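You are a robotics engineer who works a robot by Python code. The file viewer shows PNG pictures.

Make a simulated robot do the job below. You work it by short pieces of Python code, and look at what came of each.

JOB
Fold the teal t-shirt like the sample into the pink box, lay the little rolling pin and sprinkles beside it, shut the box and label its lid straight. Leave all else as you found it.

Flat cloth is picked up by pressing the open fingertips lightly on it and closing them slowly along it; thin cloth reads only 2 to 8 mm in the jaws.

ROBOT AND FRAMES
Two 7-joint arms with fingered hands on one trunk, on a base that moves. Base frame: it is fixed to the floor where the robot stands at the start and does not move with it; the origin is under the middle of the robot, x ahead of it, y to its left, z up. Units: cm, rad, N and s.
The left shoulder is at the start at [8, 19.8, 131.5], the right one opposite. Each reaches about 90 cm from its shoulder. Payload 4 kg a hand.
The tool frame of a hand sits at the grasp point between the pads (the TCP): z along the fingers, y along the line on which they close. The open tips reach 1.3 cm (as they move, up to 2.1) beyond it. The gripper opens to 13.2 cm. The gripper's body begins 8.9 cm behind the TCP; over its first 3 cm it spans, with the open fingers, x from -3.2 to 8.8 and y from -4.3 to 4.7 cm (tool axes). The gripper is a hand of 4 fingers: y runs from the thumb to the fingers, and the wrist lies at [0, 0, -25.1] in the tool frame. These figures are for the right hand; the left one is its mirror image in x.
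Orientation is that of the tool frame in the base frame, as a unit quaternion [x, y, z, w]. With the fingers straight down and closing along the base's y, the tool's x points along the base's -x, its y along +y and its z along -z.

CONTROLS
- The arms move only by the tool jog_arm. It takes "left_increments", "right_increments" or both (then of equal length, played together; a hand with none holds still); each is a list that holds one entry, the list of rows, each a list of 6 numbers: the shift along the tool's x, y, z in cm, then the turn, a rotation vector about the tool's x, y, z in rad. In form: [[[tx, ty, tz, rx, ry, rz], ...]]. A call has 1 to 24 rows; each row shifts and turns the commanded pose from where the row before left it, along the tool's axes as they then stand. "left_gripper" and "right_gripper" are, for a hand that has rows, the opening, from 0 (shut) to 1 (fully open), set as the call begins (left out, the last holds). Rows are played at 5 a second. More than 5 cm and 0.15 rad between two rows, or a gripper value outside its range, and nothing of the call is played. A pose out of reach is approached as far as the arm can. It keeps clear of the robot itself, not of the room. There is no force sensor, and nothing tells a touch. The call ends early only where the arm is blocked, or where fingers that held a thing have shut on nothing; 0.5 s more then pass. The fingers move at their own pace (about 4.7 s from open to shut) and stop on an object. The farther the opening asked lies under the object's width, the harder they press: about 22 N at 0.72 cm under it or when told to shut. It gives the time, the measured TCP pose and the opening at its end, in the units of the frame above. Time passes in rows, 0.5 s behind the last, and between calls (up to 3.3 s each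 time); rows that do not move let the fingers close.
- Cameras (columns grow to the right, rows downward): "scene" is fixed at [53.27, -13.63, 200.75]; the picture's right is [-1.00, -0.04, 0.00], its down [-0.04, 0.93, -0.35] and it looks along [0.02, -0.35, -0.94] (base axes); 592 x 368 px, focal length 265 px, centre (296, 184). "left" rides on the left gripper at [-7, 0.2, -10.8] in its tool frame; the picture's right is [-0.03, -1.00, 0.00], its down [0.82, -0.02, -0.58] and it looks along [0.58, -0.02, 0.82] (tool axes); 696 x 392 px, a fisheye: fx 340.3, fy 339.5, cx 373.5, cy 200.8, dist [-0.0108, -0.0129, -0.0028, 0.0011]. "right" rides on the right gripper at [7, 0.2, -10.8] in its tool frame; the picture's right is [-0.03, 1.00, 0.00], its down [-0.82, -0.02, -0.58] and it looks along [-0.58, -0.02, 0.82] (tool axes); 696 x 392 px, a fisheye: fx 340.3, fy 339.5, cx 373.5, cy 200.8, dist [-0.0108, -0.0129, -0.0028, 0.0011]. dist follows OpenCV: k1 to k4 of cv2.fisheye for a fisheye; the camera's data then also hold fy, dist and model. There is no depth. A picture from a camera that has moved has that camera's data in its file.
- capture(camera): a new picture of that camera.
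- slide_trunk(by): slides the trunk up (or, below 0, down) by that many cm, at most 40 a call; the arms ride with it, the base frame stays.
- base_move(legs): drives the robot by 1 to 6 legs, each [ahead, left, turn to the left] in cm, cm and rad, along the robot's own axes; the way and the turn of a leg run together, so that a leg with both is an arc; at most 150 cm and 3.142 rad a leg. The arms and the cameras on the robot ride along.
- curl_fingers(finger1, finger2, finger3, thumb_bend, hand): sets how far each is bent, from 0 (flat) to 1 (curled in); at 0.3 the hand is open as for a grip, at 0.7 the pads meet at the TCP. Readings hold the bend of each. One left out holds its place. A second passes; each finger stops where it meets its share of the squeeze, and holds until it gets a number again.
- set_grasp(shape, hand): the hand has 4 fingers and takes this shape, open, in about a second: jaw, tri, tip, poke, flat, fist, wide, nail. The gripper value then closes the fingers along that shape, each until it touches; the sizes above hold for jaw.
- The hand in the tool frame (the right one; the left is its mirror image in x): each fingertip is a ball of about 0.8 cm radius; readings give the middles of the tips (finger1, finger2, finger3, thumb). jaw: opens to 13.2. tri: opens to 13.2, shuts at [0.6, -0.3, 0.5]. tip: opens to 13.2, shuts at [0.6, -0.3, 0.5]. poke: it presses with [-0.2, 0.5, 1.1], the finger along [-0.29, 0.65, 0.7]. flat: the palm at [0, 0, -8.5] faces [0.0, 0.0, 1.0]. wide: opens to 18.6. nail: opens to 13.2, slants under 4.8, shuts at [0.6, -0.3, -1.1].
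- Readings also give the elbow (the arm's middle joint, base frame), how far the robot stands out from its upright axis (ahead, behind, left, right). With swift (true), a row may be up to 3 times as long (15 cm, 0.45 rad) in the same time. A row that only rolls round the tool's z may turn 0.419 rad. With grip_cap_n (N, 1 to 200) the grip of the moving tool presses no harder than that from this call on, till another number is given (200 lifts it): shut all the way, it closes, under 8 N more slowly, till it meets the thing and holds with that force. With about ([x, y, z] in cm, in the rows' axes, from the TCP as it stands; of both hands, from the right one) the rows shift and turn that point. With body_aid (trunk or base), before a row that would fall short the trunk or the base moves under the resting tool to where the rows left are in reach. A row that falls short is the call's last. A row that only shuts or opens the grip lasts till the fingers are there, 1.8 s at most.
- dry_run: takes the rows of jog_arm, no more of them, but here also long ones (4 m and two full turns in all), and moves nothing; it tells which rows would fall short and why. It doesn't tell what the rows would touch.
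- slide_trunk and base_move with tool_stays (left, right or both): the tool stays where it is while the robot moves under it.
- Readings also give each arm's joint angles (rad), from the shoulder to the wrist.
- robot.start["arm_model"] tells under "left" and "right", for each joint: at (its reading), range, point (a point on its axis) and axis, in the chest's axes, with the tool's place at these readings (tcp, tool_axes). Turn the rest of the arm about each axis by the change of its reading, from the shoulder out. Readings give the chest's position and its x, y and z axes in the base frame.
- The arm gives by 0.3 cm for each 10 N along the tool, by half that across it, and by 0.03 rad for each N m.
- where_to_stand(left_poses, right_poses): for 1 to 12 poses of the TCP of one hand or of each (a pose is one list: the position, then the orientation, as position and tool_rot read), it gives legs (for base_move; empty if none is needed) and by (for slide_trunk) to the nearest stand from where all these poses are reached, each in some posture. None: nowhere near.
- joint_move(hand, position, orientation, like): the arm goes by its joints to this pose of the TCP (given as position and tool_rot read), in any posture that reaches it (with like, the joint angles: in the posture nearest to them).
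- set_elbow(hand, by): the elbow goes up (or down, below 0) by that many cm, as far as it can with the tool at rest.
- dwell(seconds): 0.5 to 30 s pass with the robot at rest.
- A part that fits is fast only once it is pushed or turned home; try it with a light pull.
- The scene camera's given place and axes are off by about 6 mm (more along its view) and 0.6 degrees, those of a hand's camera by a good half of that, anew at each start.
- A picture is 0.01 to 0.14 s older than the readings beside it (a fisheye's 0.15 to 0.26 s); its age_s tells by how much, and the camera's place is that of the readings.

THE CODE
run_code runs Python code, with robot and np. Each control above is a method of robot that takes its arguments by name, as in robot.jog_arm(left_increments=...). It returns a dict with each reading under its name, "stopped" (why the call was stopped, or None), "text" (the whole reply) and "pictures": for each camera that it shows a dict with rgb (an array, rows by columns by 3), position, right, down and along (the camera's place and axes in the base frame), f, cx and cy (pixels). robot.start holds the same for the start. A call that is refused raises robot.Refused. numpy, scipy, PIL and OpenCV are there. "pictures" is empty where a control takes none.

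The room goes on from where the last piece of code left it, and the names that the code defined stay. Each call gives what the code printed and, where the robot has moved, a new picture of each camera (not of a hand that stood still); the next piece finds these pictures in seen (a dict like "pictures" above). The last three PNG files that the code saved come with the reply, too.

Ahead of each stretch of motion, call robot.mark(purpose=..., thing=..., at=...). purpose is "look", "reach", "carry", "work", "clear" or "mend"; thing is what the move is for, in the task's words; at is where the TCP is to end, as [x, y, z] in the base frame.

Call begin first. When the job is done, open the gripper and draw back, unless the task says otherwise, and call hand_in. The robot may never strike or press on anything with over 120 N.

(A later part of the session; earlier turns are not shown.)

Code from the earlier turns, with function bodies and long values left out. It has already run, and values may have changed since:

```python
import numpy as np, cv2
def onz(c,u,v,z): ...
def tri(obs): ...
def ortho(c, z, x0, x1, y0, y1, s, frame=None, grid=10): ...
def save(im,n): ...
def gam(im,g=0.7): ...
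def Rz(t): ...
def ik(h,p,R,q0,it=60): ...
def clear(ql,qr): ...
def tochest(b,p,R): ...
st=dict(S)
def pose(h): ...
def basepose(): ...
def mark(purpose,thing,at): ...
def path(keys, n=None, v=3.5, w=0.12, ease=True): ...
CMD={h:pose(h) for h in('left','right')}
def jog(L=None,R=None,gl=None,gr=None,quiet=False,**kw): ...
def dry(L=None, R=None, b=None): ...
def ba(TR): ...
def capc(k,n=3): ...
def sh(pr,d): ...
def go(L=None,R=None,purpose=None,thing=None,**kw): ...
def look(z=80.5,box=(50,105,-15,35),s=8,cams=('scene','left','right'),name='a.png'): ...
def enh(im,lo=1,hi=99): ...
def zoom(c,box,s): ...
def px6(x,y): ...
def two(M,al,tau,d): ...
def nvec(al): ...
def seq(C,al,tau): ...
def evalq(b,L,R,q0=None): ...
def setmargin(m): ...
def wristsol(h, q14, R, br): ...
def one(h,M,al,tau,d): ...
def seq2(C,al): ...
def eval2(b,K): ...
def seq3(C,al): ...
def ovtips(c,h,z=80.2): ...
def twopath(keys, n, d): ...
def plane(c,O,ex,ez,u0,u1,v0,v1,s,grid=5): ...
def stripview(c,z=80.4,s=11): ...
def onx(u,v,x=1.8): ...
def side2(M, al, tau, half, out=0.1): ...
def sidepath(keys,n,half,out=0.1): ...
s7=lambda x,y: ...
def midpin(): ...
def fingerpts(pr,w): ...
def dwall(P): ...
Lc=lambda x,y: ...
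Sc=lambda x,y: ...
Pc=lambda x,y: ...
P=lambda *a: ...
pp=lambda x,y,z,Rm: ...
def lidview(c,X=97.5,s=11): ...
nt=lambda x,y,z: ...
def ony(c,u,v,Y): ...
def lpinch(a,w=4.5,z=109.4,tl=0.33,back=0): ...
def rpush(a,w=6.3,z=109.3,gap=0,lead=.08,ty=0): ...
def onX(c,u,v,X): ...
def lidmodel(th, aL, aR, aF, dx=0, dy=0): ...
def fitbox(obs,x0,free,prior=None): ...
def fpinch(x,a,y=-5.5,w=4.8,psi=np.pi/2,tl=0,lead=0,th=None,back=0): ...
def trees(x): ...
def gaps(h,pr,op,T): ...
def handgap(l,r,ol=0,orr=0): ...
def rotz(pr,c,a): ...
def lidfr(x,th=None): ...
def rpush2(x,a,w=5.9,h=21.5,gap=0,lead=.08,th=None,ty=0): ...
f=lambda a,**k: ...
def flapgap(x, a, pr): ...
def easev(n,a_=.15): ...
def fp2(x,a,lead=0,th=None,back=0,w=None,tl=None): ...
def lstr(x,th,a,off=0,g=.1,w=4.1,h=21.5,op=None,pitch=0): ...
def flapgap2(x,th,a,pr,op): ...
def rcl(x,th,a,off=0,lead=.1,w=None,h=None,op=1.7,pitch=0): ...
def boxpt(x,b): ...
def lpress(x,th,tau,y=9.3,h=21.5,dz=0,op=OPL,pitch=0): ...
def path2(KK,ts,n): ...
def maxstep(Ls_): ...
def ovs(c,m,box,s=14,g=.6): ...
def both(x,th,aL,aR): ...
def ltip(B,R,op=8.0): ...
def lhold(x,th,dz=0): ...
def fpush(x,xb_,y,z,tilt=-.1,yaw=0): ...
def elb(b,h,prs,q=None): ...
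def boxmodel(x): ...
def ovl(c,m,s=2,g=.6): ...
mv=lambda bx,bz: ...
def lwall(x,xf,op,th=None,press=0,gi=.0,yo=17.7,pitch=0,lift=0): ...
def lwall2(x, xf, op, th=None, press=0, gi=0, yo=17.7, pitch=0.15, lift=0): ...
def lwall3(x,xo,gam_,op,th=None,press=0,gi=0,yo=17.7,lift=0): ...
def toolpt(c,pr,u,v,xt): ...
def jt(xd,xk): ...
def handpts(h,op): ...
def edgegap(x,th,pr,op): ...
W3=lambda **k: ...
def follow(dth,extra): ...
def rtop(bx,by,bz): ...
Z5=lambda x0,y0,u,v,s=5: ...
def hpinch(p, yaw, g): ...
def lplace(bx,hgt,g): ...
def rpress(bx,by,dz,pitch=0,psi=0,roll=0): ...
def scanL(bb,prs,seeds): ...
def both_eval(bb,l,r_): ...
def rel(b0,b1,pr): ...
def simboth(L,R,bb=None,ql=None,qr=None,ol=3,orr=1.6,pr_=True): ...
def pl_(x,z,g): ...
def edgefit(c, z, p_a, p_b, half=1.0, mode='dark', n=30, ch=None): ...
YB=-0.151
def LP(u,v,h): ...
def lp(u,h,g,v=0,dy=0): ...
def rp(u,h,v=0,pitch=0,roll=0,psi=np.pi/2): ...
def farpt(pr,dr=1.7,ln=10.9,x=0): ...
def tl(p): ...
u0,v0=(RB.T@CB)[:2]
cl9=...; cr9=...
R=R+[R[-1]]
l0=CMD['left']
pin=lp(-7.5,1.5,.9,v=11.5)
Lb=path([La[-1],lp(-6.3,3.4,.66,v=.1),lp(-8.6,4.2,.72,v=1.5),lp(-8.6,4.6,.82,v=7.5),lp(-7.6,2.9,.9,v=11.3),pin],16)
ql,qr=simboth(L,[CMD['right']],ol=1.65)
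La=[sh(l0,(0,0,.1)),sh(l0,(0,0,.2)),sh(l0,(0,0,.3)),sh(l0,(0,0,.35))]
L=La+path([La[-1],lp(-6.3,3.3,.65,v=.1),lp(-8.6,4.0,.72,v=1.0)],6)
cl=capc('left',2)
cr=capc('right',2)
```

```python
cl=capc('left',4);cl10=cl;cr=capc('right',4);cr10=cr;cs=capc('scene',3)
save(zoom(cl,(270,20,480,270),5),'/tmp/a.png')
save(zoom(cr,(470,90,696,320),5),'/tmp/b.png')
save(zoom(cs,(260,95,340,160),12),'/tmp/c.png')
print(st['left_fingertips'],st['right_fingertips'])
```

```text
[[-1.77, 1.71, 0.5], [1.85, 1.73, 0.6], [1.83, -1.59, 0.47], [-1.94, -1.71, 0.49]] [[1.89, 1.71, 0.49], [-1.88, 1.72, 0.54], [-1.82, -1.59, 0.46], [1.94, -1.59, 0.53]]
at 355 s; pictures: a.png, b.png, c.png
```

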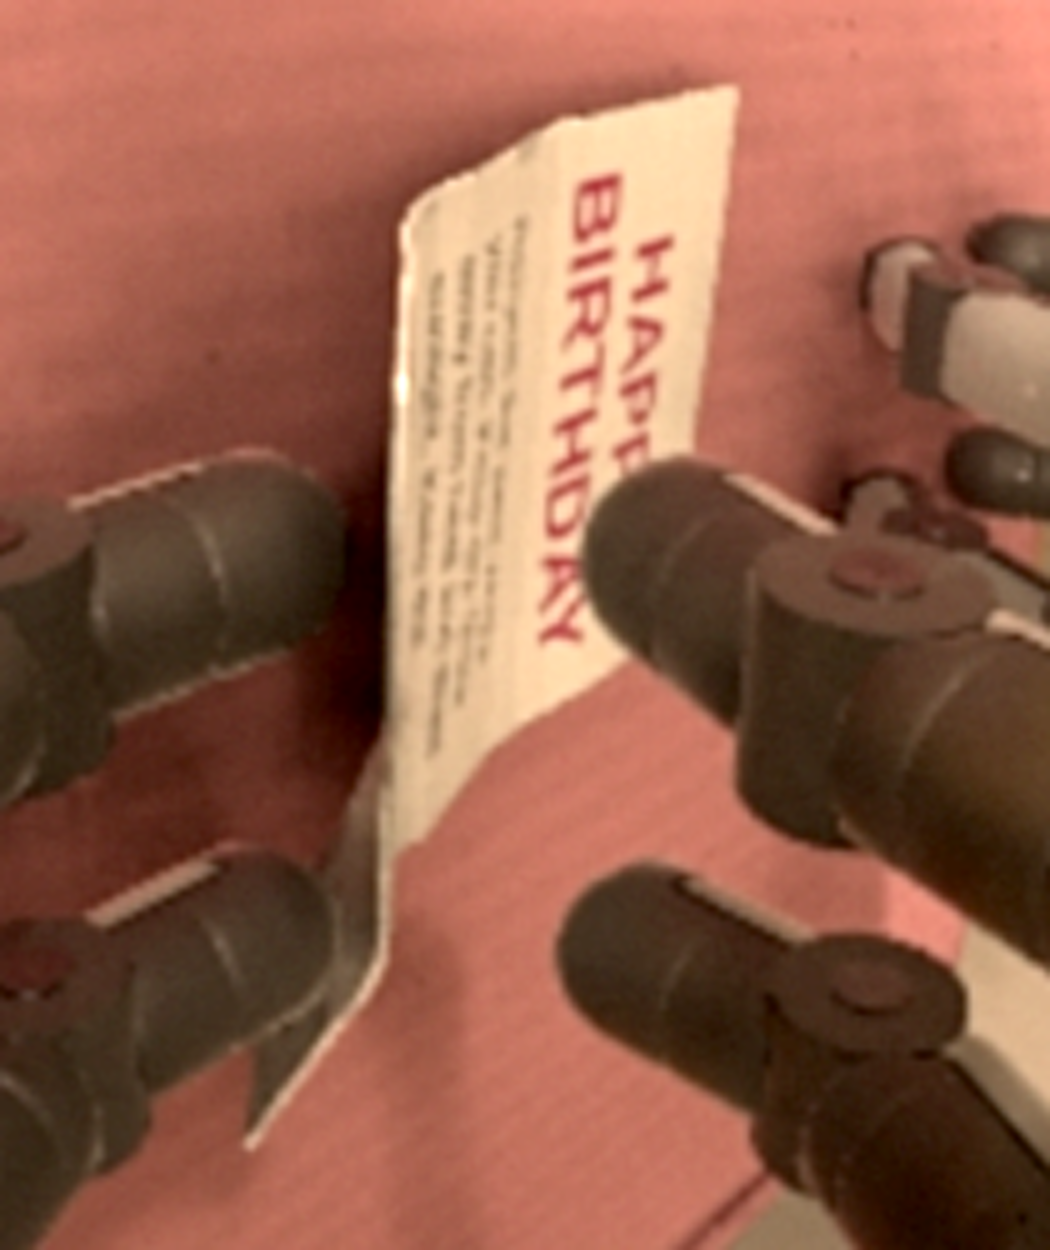

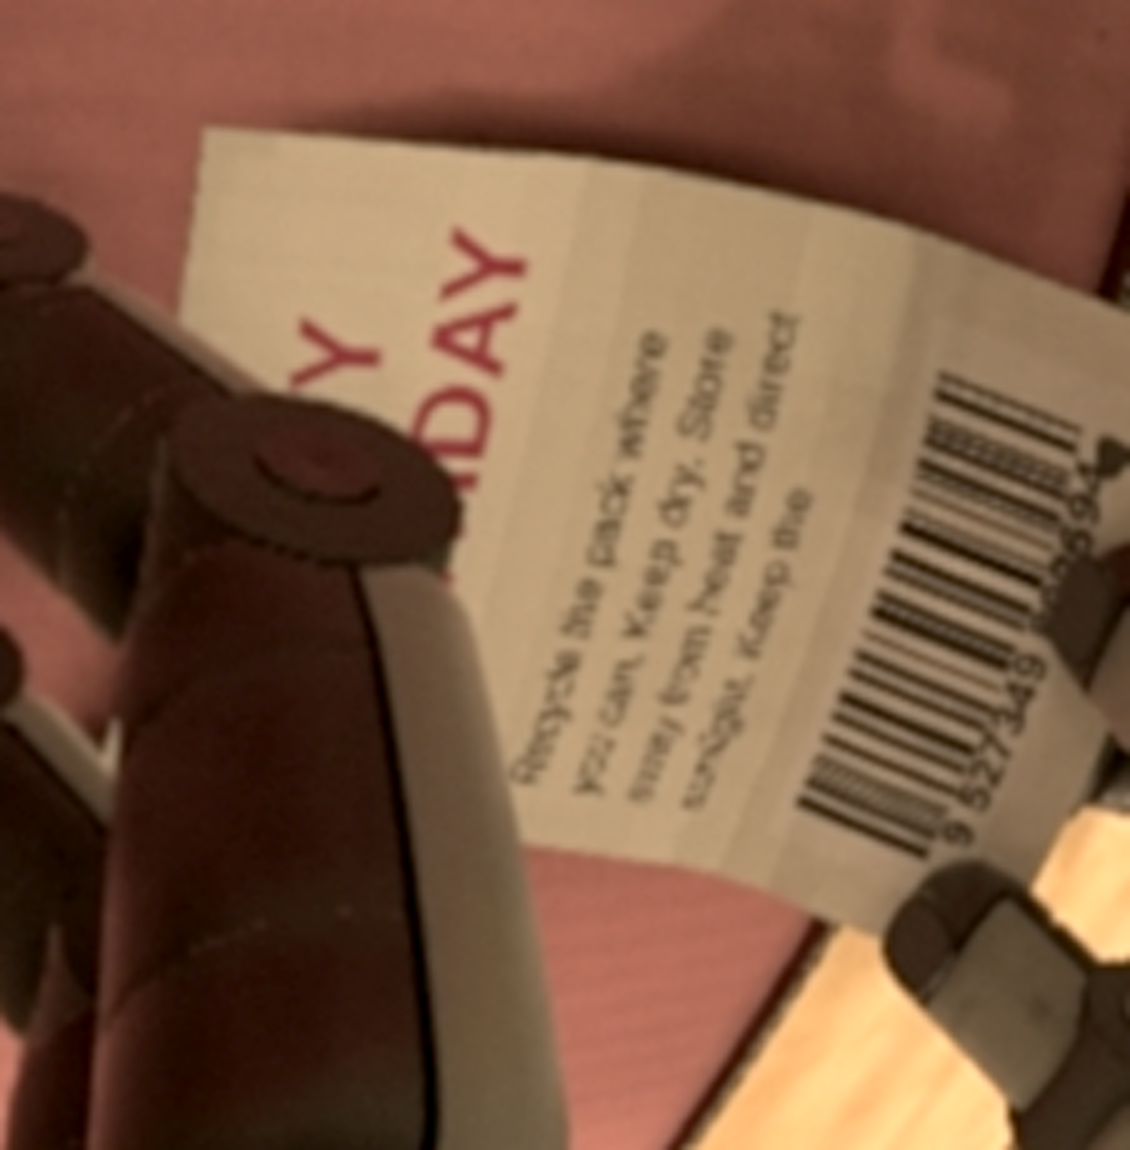

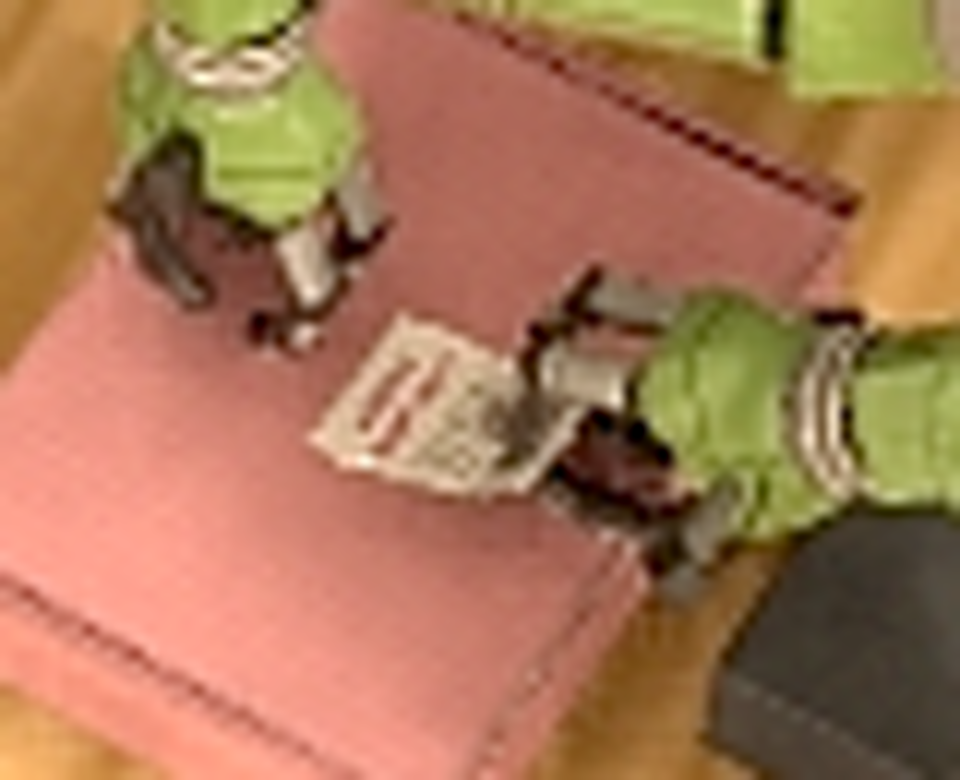

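```python
def zl(x,y): return (270+(x+.5)/5-.5,20+(y+.5)/5-.5)
def zr(x,y): return (470+(x+.5)/5-.5,90+(y+.5)/5-.5)
pl=pose('left')
def tt(p): return (pl[1].T@(np.array(p)-pl[0])).round(2)
print('FL on lid',tl(onz(cl10,*zl(738,86),88.0)),'FR on lid',tl(onz(cr10,*zr(204,128),88.0)))
a=onz(cl10,*zl(738,86),88.0);b=onz(cr10,*zr(204,128),88.0);print('far edge yaw',np.arctan2(*(b-a)[1::-1])+np.pi/2,np.linalg.norm(a-b))
# trace edges: right edge from right cam against left cam's rays
def match(cA,ptsA,cB,polyB):
    poly=np.array(polyB,float);dense=np.concatenate([np.linspace(poly[i],poly[i+1],25) for i in range(len(poly)-1)])
    for pa in ptsA:
        best=min(((sum(tri([(cA,*pa),(cB,*pb)])[1]),i) for i,pb in enumerate(dense)))
        t=tri([(cA,*pa),(cB,*dense[best[1]])]);print('  ',np.round(pa,1),dense[best[1]].round(1),'lid',tl(t[0]),'tool',tt(t[0]),t[1][0])
print('right edge');match(cr10,[zr(590,157),zr(660,168),zr(830,203),zr(920,233),zr(1125,310)],cl10,[zl(700,620),zl(630,665),zl(497,747),zl(440,820),zl(395,860),zl(385,955),zl(247,1148)])
print('left edge');match(cr10,[zr(530,845),zr(700,868),zr(780,898),zr(880,935)],cl10,[zl(738,86),zl(560,119),zl(470,175),zl(408,210),zl(401,385)])
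print('NR',toolpt(cl10,pl,*zl(247,1148),3.6),'NL',toolpt(cl10,pl,*zl(401,385),-3.8))
save(np.hstack([zoom(cl9,(340,25,460,225),5),zoom(cr9,(370,55,650,255),5)]),'/tmp/a.png')
```

```text
FL on lid [0.73 5.14 0.05] FR on lid [ 0.49 -2.46  0.05]
far edge yaw -0.18193582418506882 7.6029868998090535
right edge
   [587.6 121. ] [372.3 167. ] lid [-3.42 -2.51  0.19] tool [ 3.5  -0.46  7.06] 0.01
   [601.6 123.2] [366.6 172. ] lid [-4.15 -2.52  0.35] tool [ 3.51 -0.11  6.41] 0.01
   [635.6 130.2] [351.2 189.3] lid [-6.03 -2.59  0.88] tool [3.58 0.73 4.64] 0.0
   [653.6 136.2] [347.8 199.5] lid [-6.88 -2.6   1.44] tool [3.61 0.86 3.63] 0.01
   [694.6 151.6] [331.7 231.5] lid [-9.24 -2.64  2.66] tool [3.65 1.49 1.05] 0.0
left edge
   [575.6 258.6] [373.4  48.5] lid [-4.79  5.09  1.22] tool [-4.09 -0.32  5.33] 0.01
   [609.6 263.2] [354.8  59.6] lid [-6.87  4.95  1.99] tool [-3.95  0.46  3.25] 0.0
   [625.6 269.2] [351.  66.] lid [-7.77  4.91  2.64] tool [-3.9   0.56  2.15] 0.01
   [645.6 276.6] [350.6  77.6] lid [-8.77  4.77  3.58] tool [-3.76  0.5   0.78] 0.01
NR [ 3.6   1.94 -0.26] NL [-3.8   0.38 -1.63]
at 355 s; pictures: a.png
```

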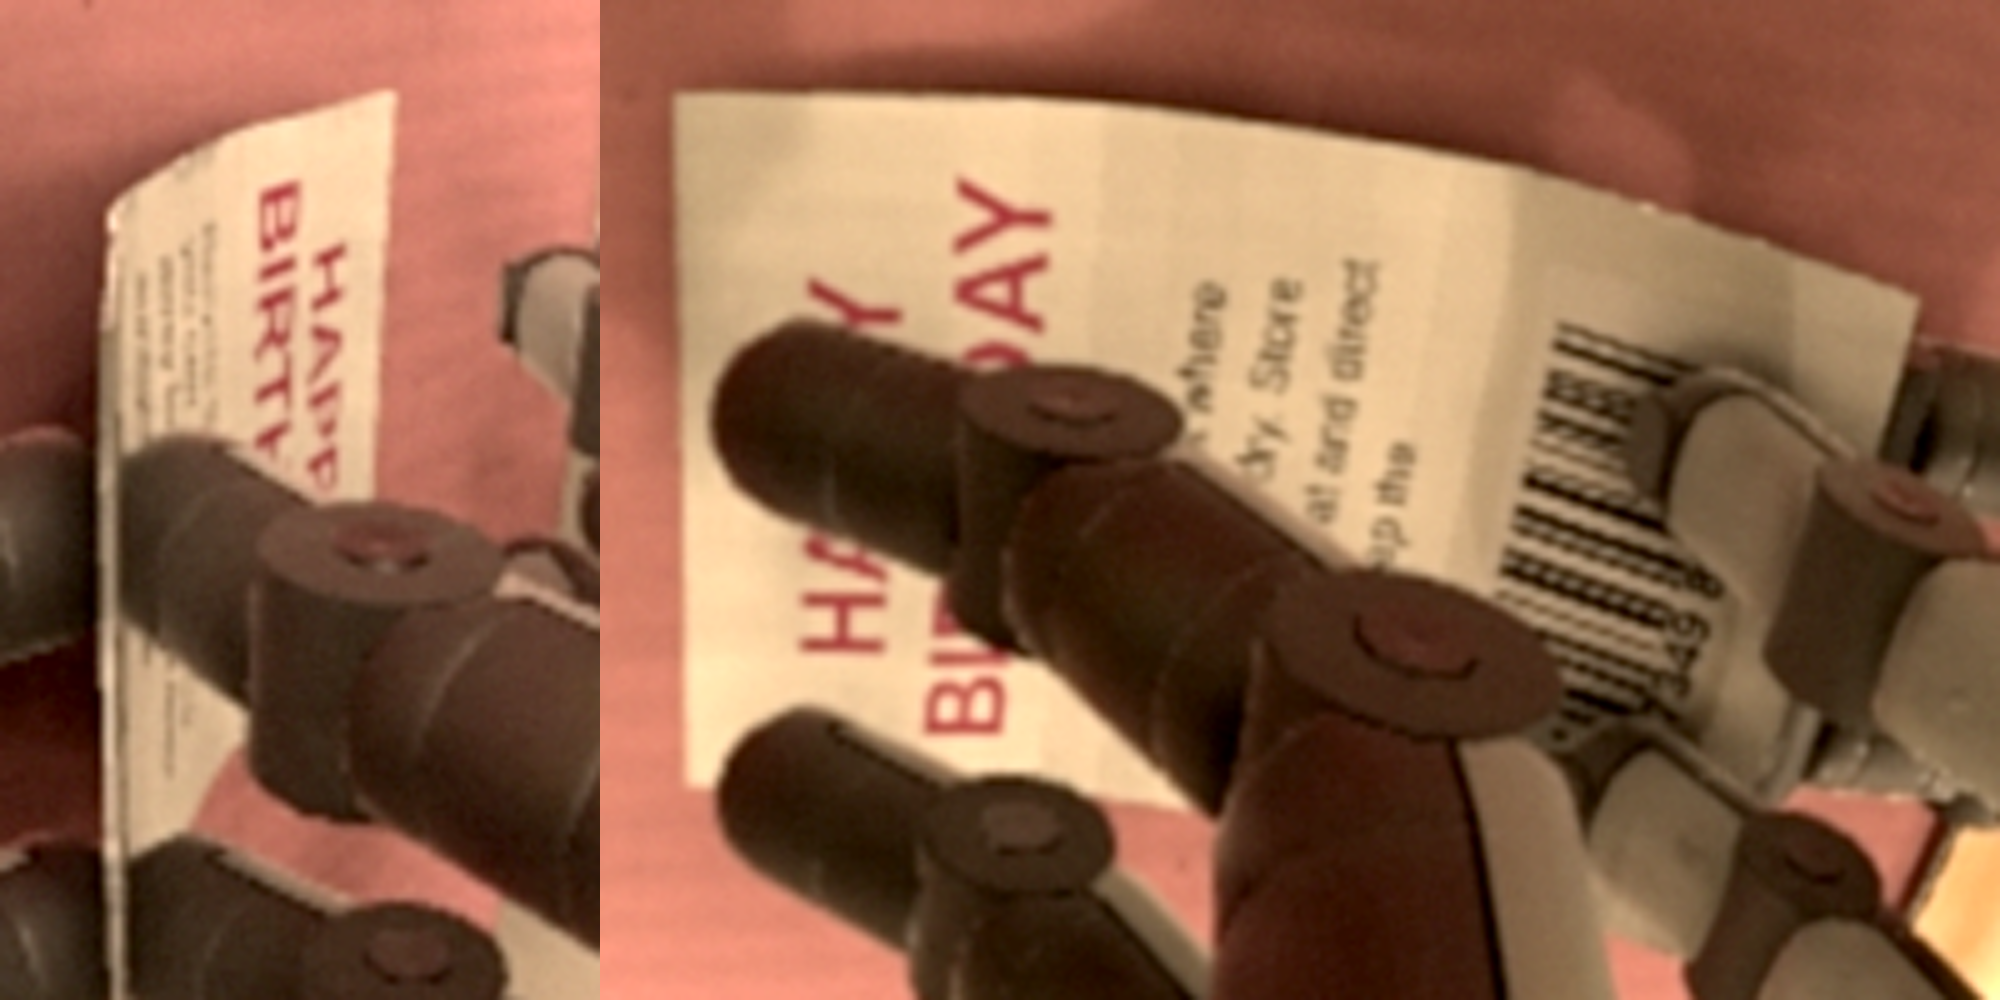

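```python
r0=CMD['right']
R=path([r0,rp(6.3,2),rp(5.5,6,.8)],6)
mark('mend','label',CMD['left'][0])
r=jog([CMD['left']]*6,R,gl=0,gr=.097)
cl=capc('left',3);cl11=cl;cr=capc('right',3);cr11=cr
save(np.hstack([zoom(cl,(290,20,460,280),4),zoom(cr,(400,20,696,280),4)]),'/tmp/a.png')
```

```text
left [ 76.68 -59.81  92.35] err [ 0.02 -0.04  0.07] [-0.001 -0.005 -0.004] open 0.1 q [-0.87 -0.14  0.49  1.38  2.2   1.28  0.44]
right [ 90.85 -62.06  95.33] err [-0.09  0.08  0.03] [-0.001 -0.002  0.003] open 1.31 q [-0.09  0.63  0.51  0.53  2.46  2.04 -0.43]
t 356.6 base [ 2.5030e+01 -4.8440e+01  1.0000e-02  1.3863e+02] stopped None
at 357 s; pictures: scene, right, left, a.png
```

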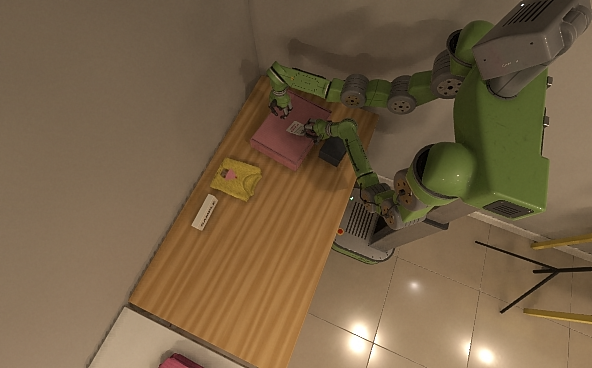

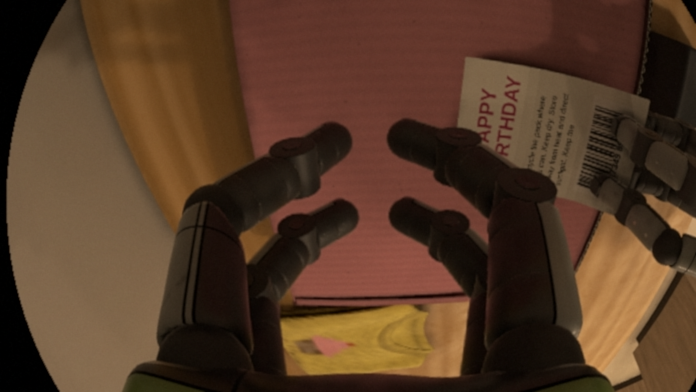

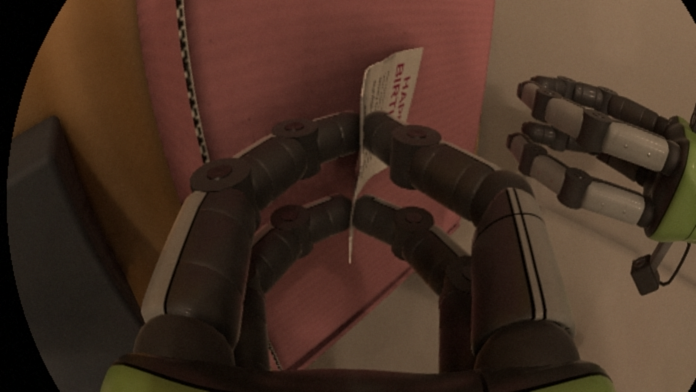

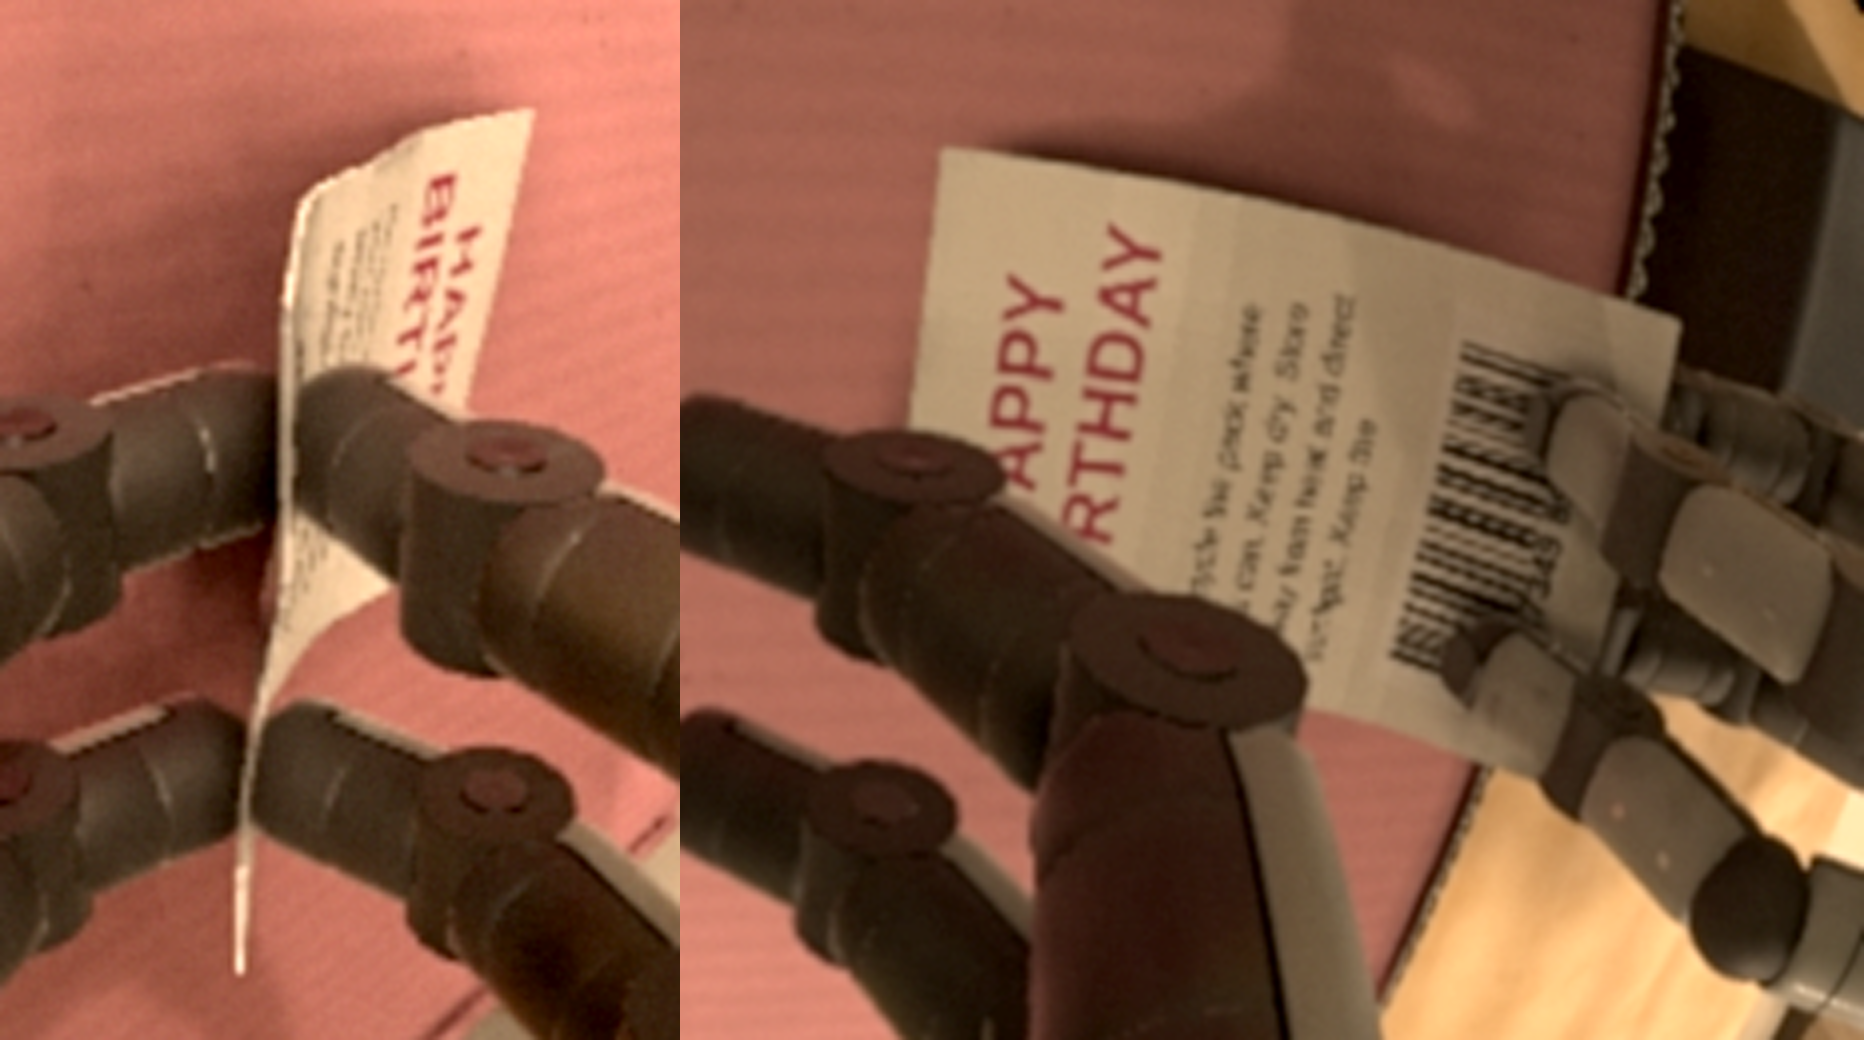

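```python
print(st['left_fingertips'],st['left_bend'])
pl=pose('left')
def zl(x,y): return (290+(x+.5)/4-.5,20+(y+.5)/4-.5)
def zr(x,y): return (400+(x-680+.5)/4-.5,20+(y+.5)/4-.5)
a=onz(cl11,*zl(533,109),88.0);b=onz(cr11,*zr(942,149),88.0);print(tl(a),tl(b),'far edge yaw',np.arctan2(*(b-a)[1::-1])+np.pi/2,np.linalg.norm(a-b))
t=tri([(cl11,*zl(240,974)),(cr11,*zr(1680,320))]);print('NR',tl(t[0]),tt(t[0]),t[1])
print('far edge');match(cr11,[zr(942,149),zr(925,300),zr(910,420)],cl11,[zl(533,109),zl(465,415),zl(430,570),zl(415,640)])
print('left edge');match(cr11,[zr(1310,712),zr(1370,724),zr(1450,752),zr(1535,780)],cl11,[zl(533,109),zl(418,131),zl(365,162),zl(300,200),zl(288,300)])
print('right edge');match(cr11,[zr(1200,186),zr(1340,217),zr(1450,250),zr(1570,283)],cl11,[zl(430,570),zl(390,588),zl(330,622),zl(290,665),zl(262,730),zl(245,850),zl(240,974)])
```

```text
[[-1.8, 0.6, 0.5], [1.82, 1.03, 0.32], [1.82, -0.29, 0.12], [-1.85, -0.54, 0.45]] [0.71, 0.7, 0.73, 0.7]
[1.46 4.4  0.05] [ 0.19 -2.97  0.05] far edge yaw -0.3222030504940685 7.479852714228085
NR [-9.87 -2.91  4.51] [ 3.87  0.52 -0.76] [np.float64(0.02), np.float64(0.02)]
far edge
   [465.1  56.9] [399.7 150.8] lid [ 0.1  -2.88 -0.33] tool [ 3.8  -2.37  9.94] 0.03
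   [460.9  94.6] [405.9 123.4] lid [ 0.26 -0.7  -0.05] tool [ 1.62 -2.68  9.87] 0.03
   [457.1 124.6] [411.5  97.9] lid [0.39 1.13 0.16] tool [-0.21 -2.92  9.83] 0.02
left edge
   [557.1 197.6] [377.5  62.1] lid [-6.18  4.83  2.69] tool [-3.88 -0.52  3.2 ] 0.01
   [572.1 200.6] [368.7  67.2] lid [-7.17  4.82  3.07] tool [-3.86 -0.15  2.2 ] 0.01
   [592.1 207.6] [363.9  75.9] lid [-8.36  4.81  3.9 ] tool [-3.85  0.    0.76] 0.01
   [613.4 214.6] [361.9  92.5] lid [-9.53  4.66  4.89] tool [-3.7   0.02 -0.77] 0.0
right edge
   [529.6  66.1] [373.4 174.4] lid [-3.62 -2.82  0.48] tool [ 3.76 -0.54  6.6 ] 0.0
   [564.6  73.9] [359.5 192. ] lid [-5.65 -2.77  1.2 ] tool [3.72 0.24 4.6 ] 0.0
   [592.1  82.1] [354.1 209.6] lid [-7.08 -2.73  2.14] tool [3.68 0.47 2.9 ] 0.01
   [622.1  90.4] [350.8 234.7] lid [-8.55 -2.83  3.31] tool [3.79 0.56 1.02] 0.0
at 357 s; pictures: none, as the robot has not moved
```

```python
def lq(u,h,g,v=0,dy=0,al=-.15):
    p,R=lp(u,h,g,v,dy);c_=p+R[:,2]*.5;R2=R@Rz(al);return (c_-R2@P(0,.27,.5),R2)
l0=CMD['left']
lh=lq(-3.3,6.0,.3,v=.1)
L=path([l0,lq(-7.6,5.6,.48,v=.8,al=-.08),lq(-5.5,6.1,.33,v=.4),lh],10)
print(maxstep([l0]+L),[handgap(l,CMD['right'],0,1.3) for l in L])
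r=go(L,None,'mend','label')
cl=capc('left',3);cl12=cl;cr=capc('right',3);cr12=cr
save(np.hstack([zoom(cl,(290,20,460,280),4),zoom(cr,(330,20,626,280),4)]),'/tmp/a.png')
```

```text
(0.06177878603443521, np.float64(1.384459000163287)) [8.9, 8.7, 8.4, 8.1, 7.7, 7.3, 6.5, 5.6, 4.4, 3.9]
every row is in reach
left [ 81.79 -61.45  94.4 ] err [ 0.04 -0.05  0.05] [0.    0.001 0.001] open 0.1 q [-0.88  0.01  0.26  1.27  1.74  0.88  1.21]
right [ 90.88 -62.08  95.28] err [-0.06  0.06 -0.02] [0.    0.    0.003] open 1.31 q [-0.09  0.63  0.51  0.53  2.46  2.04 -0.43]
t 359.5 base [ 2.5030e+01 -4.8450e+01  1.0000e-02  1.3863e+02] stopped None
at 360 s; pictures: scene, left, a.png
```

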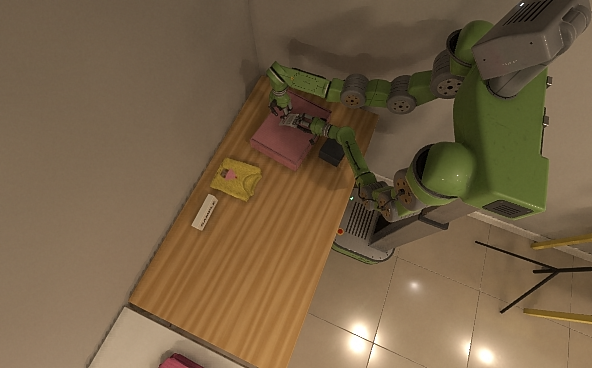

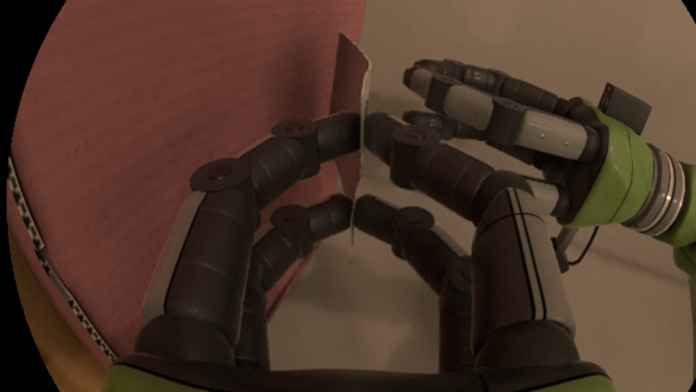

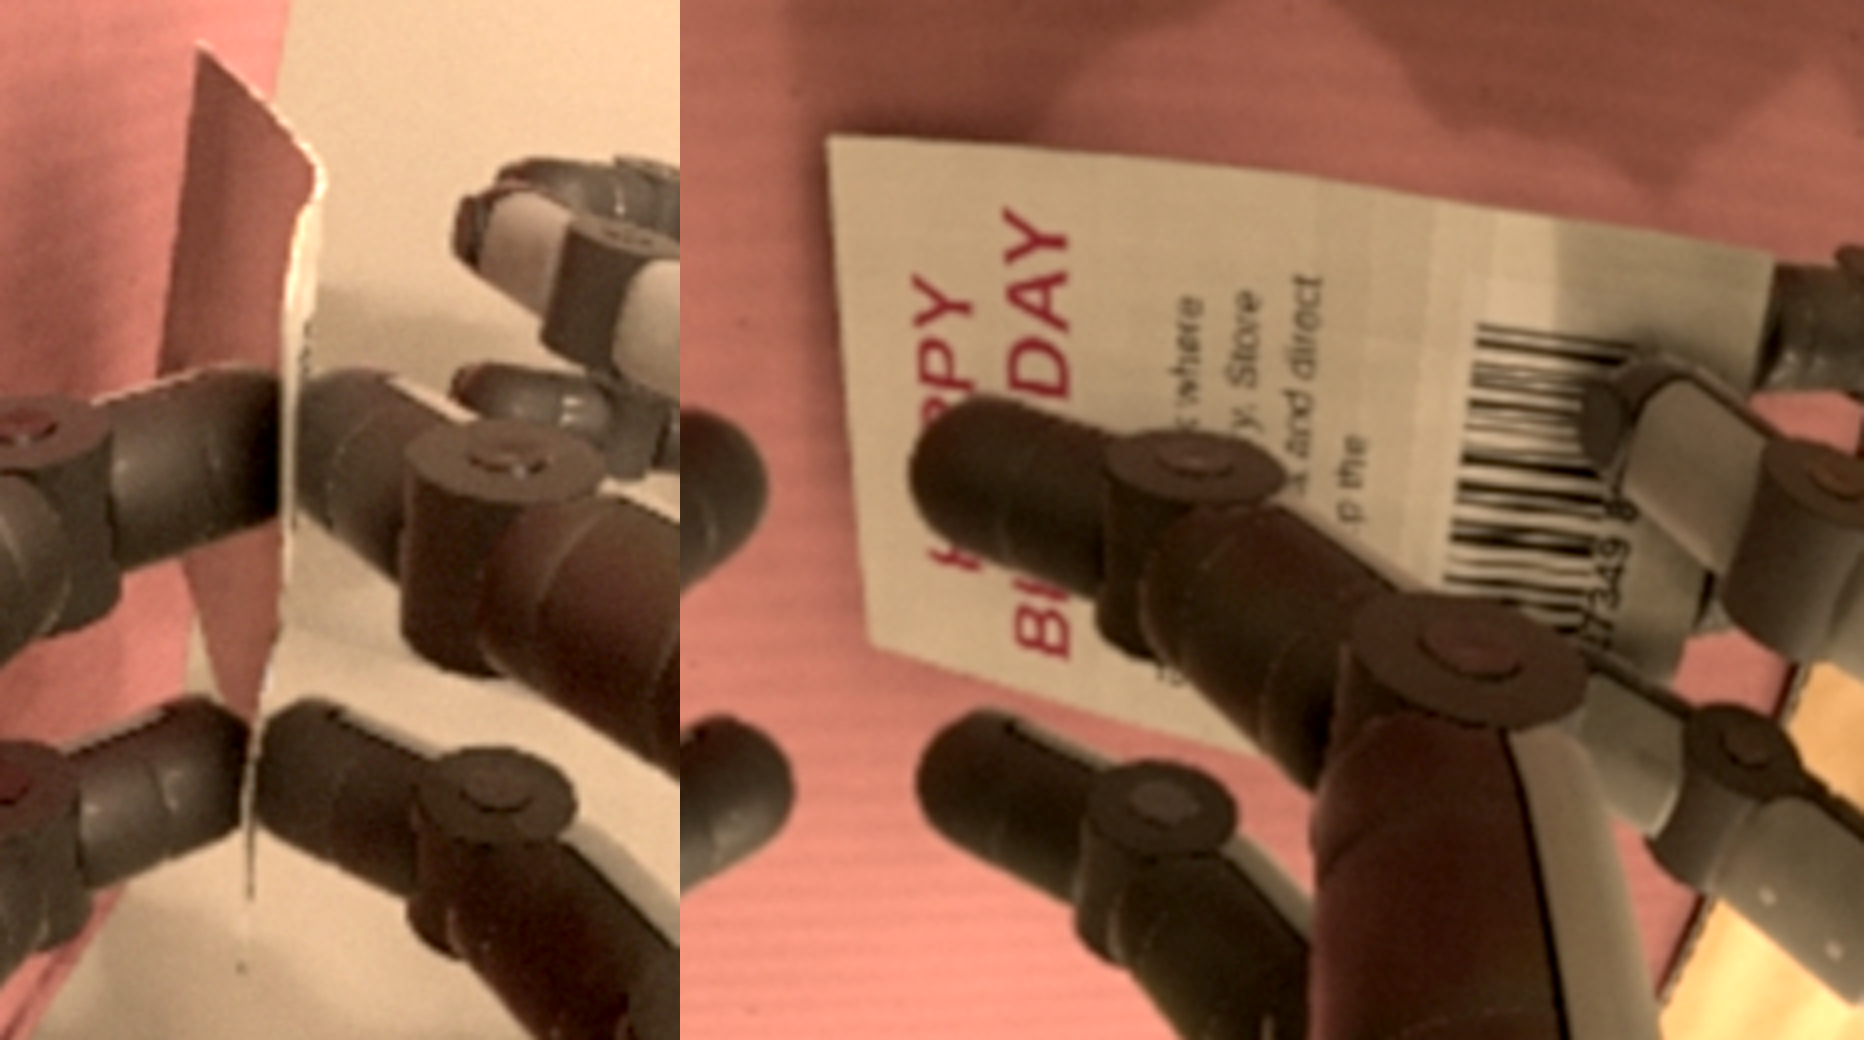

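```python
pl=pose('left')
def zr(x,y): return (330+(x-680+.5)/4-.5,20+(y+.5)/4-.5)
t=tri([(cl12,*zl(197,42)),(cr12,*zr(871,643))]);print('FL',tl(t[0]),tt(t[0]),t[1])
t=tri([(cl12,*zl(240,972)),(cr12,*zr(1775,255))]);print('NR',tl(t[0]),tt(t[0]),t[1])
print('far edge');match(cr12,[zr(829,135),zr(842,330),zr(856,500)],cl12,[zl(197,42),zl(158,370),zl(148,480),zl(140,560)])
print('right edge');match(cr12,[zr(1100,152),zr(1320,178),zr(1500,210)],cl12,[zl(150,480),zl(180,560),zl(205,650),zl(238,715),zl(252,800),zl(240,972)])
print('left edge');match(cr12,[zr(1000,682),zr(1100,712),zr(1230,745)],cl12,[zl(197,42),zl(290,125),zl(322,175),zl(298,230),zl(288,300)])
print(st['left_fingertips'])
for uc in(3.8,3.4):
    print([handgap(lq(-3.8,h_,.62),rp(uc,0),o,1.3) for h_ in(2.6,2.9) for o in(0,1.3,1.65)])
for h_,g_ in((2.6,.62),(2.9,.62),(2.6,.7)):
    l=lq(-3.8,h_,g_);print([round(float(((l[0]+handpts('left',o)[0]@l[1].T)[:,2]-handpts('left',o)[1]).min()),2) for o in(0,1.3,1.65)])
```

```text
FL [5.24 4.3  1.2 ] [-4.5   1.73 10.05] [np.float64(0.01), np.float64(0.01)]
NR [-4.29 -3.83  6.72] [ 3.89  0.52 -0.7 ] [np.float64(0.03), np.float64(0.03)]
far edge
   [366.9  53.4] [326.7 138.5] lid [ 5.59 -3.36  1.29] tool [ 3.1   2.69 10.35] 0.0
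   [370.1 102.1] [330.3 101.9] lid [ 5.53 -0.64  1.22] tool [ 0.4   2.36 10.31] 0.03
   [373.6 144.6] [334.4  67.7] lid [5.39 1.83 1.26] tool [-2.04  2.   10.17] 0.03
right edge
   [434.6  57.6] [336.7 167.1] lid [ 2.51 -3.51  3.33] tool [3.41 1.69 6.8 ] 0.01
   [489.6  64.1] [346.4 193. ] lid [ 0.38 -3.63  4.79] tool [3.64 0.95 4.34] 0.0
   [534.6  72.1] [351.9 215.2] lid [-1.31 -3.66  5.74] tool [3.72 0.55 2.44] 0.01
left edge
   [409.6 190.1] [338.9  30.1] lid [3.35 4.55 1.94] tool [-4.72  1.54  8.03] 0.0
   [434.6 197.6] [363.1  52.4] lid [2.2  3.76 3.9 ] tool [-3.72  0.15  6.34] 0.0
   [467.1 205.9] [367.1  58.7] lid [0.57 3.81 4.63] tool [-3.74 -0.07  4.57] 0.0
[[-1.8, 0.6, 0.5], [1.82, 1.03, 0.32], [1.84, -0.2, 0.28], [-1.85, -0.54, 0.45]]
[1.2, 0.8, 0.7, 1.2, 0.7, 0.6]
[0.8, 0.4, 0.3, 0.8, 0.4, 0.2]
[88.75, 88.28, 88.14]
[89.05, 88.58, 88.44]
[88.95, 88.52, 88.39]
at 360 s; pictures: none, as the robot has not moved
```

```python
l0,r0=CMD['left'],CMD['right']
kw=dict(v=.05,dy=-.036)
ll=lq(-3.82,2.65,.62,**kw)
L=path([l0,lq(-3.05,4.85,.32,**kw),lq(-3.45,3.75,.48,**kw),ll],11)
R=path([r0,rp(5.2,4,.3,pitch=-.03),rp(4.8,2.0,0,pitch=-.06)],11)
print([handgap(l,r_,0,1.3) for l,r_ in zip(L,R)],handgap(ll,rp(4.75,0,pitch=-.06),1.65,1.3))
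d=dry(L,R)
if 'every row' in d['text']:
    mark('mend','label',ll[0]);r=jog(L,R)
    cl=capc('left',3);cl13=cl;cr=capc('right',3);cr13=cr
    save(np.hstack([zoom(cl,(290,20,460,280),4),zoom(cr,(330,20,626,280),4)]),'/tmp/a.png')
    save(gam(ortho(cr,88.03,u0-16,u0+16,v0-10,v0+20,24,frame=YB,grid=2)),'/tmp/b.png')
```

```text
[3.9, 3.9, 3.8, 3.6, 3.4, 3.1, 2.9, 2.7, 2.5, 2.4, 2.4] 1.4
every row is in reach
left [ 81.33 -61.42  91.23] err [-0.04 -0.03  0.12] [-0.003  0.001 -0.004] open 0.06 q [-0.81 -0.01  0.4   1.24  2.22  1.03  0.71]
right [ 89.97 -62.76  91.32] err [-0.13  0.05  0.02] [-0.003  0.004  0.006] open 1.31 q [-0.09  0.52  0.5   0.63  2.5   1.92 -0.38]
t 362.3 base [ 2.5030e+01 -4.8450e+01  1.0000e-02  1.3863e+02] stopped None
at 362 s; pictures: scene, right, left, a.png, b.png
```

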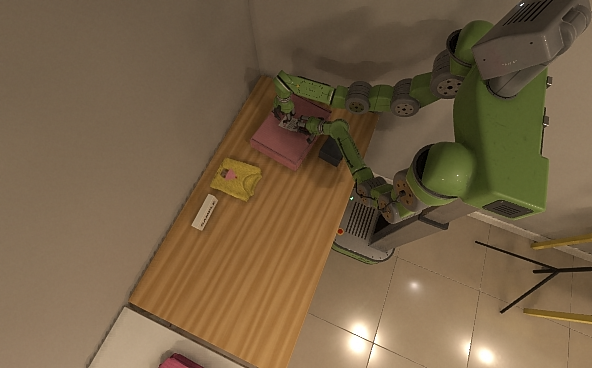

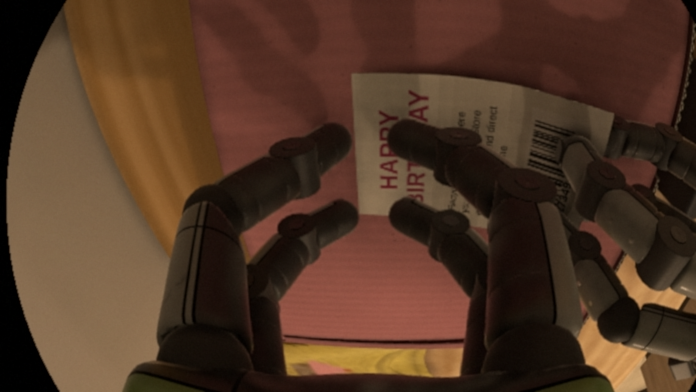

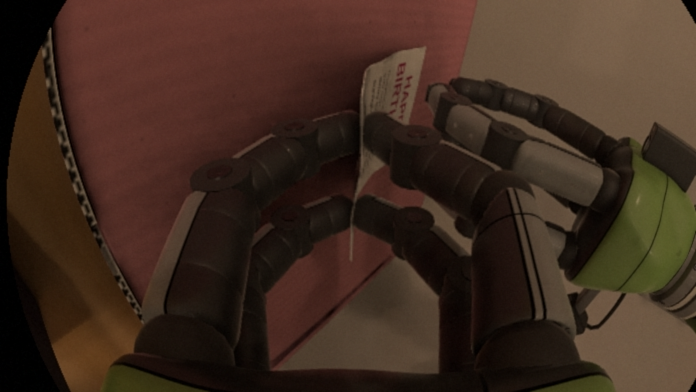

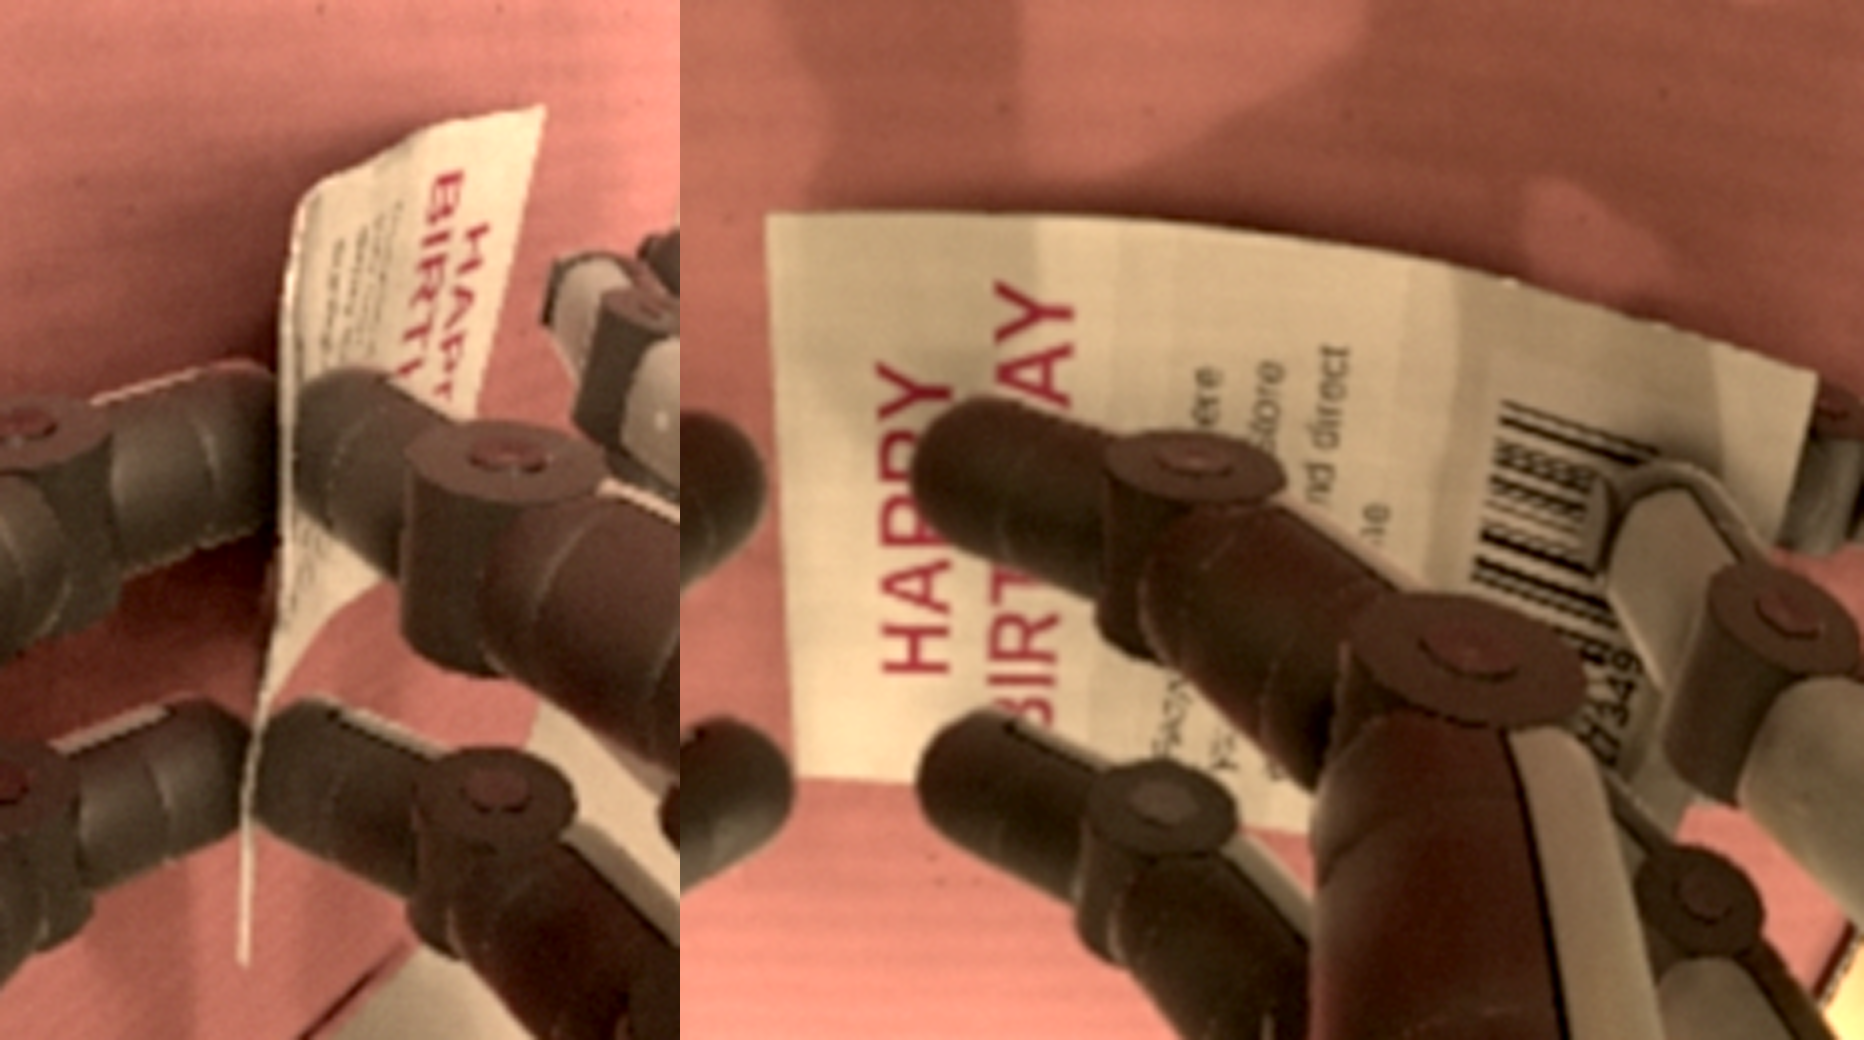

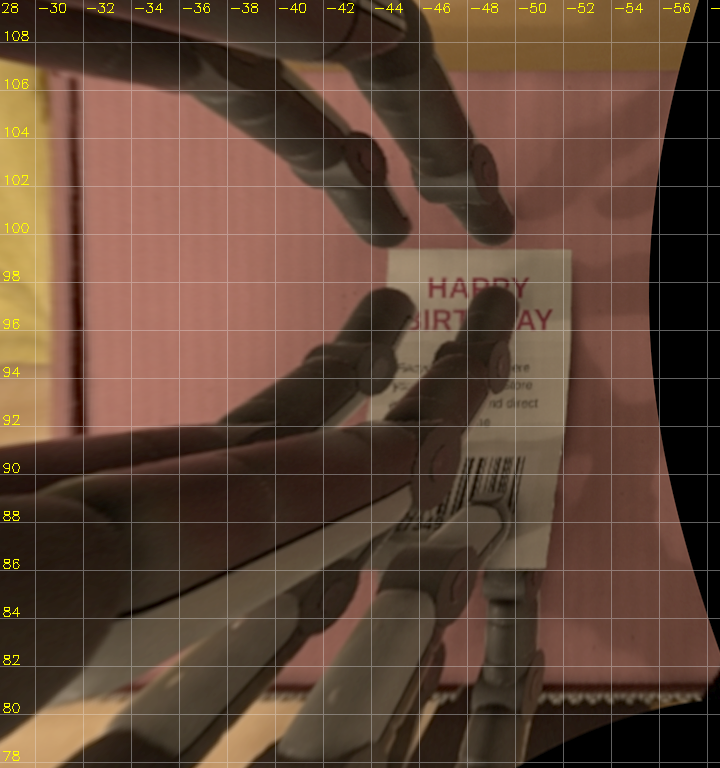

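```python
def labelang(c,ug=5.6,hv=(-1,-7)):
    e1=edgefit(c,88.03,LP(ug,3.2,0)[:2],LP(ug,-3.5,0)[:2],half=.35,mode='down',ch=(-1,2,0))
    e2=edgefit(c,88.05,LP(13.1,hv[0],0)[:2],LP(13.1,hv[1],0)[:2],half=.8,mode='up',ch=(0,1,-1))
    print('far edge',tl(np.r_[e1[0],88])[:2],round(e1[1]+np.pi/2,4),e1[2:],'hinge',tl(np.r_[e2[0],88])[:2],round(e2[1]+np.pi/2,4),e2[2:],'skew',round(e1[1]-e2[1],4))
labelang(cr13)
pl=pose('left')
t=tri([(cl13,*zl(545,104)),(cr13,*zr(797,778))]);print('FL',tl(t[0]),t[1]);print('FR',tl(onz(cr13,*zr(767,213),88.0)))
t=tri([(cl13,*zl(243,967)),(cr13,*zr(1818,372))]);print('NR',tl(t[0]),t[1])
print('right edge');match(cr13,[zr(1120,216),zr(1280,240),zr(1440,265),zr(1600,305)],cl13,[zl(430,570),zl(385,585),zl(330,620),zl(290,665),zl(262,730),zl(248,850),zl(243,967)])
```

```text
far edge [ 5.64 -0.15] -0.155 (0.013, 30) hinge [13.07 -4.  ] -0.1478 (0.009, 30) skew -0.0072
FL [5.64 3.89 0.06] [np.float64(0.01), np.float64(0.01)]
FR [ 5.6  -3.79  0.05]
NR [-4.76 -3.86  3.76] [np.float64(0.03), np.float64(0.03)]
right edge
   [439.6  73.6] [373.3 173.9] lid [ 1.82 -3.83  0.31] tool [ 3.77 -0.55  6.67] 0.01
   [479.6  79.6] [361.8 186.6] lid [ 0.14 -3.76  0.69] tool [3.67 0.11 5.09] 0.0
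   [519.6  85.9] [354.8 204.6] lid [-1.43 -3.81  1.41] tool [3.74 0.45 3.39] 0.0
   [559.6  95.9] [352.2 227.1] lid [-2.87 -3.85  2.39] tool [3.83 0.5  1.65] 0.01
at 362 s; pictures: none, as the robot has not moved
```

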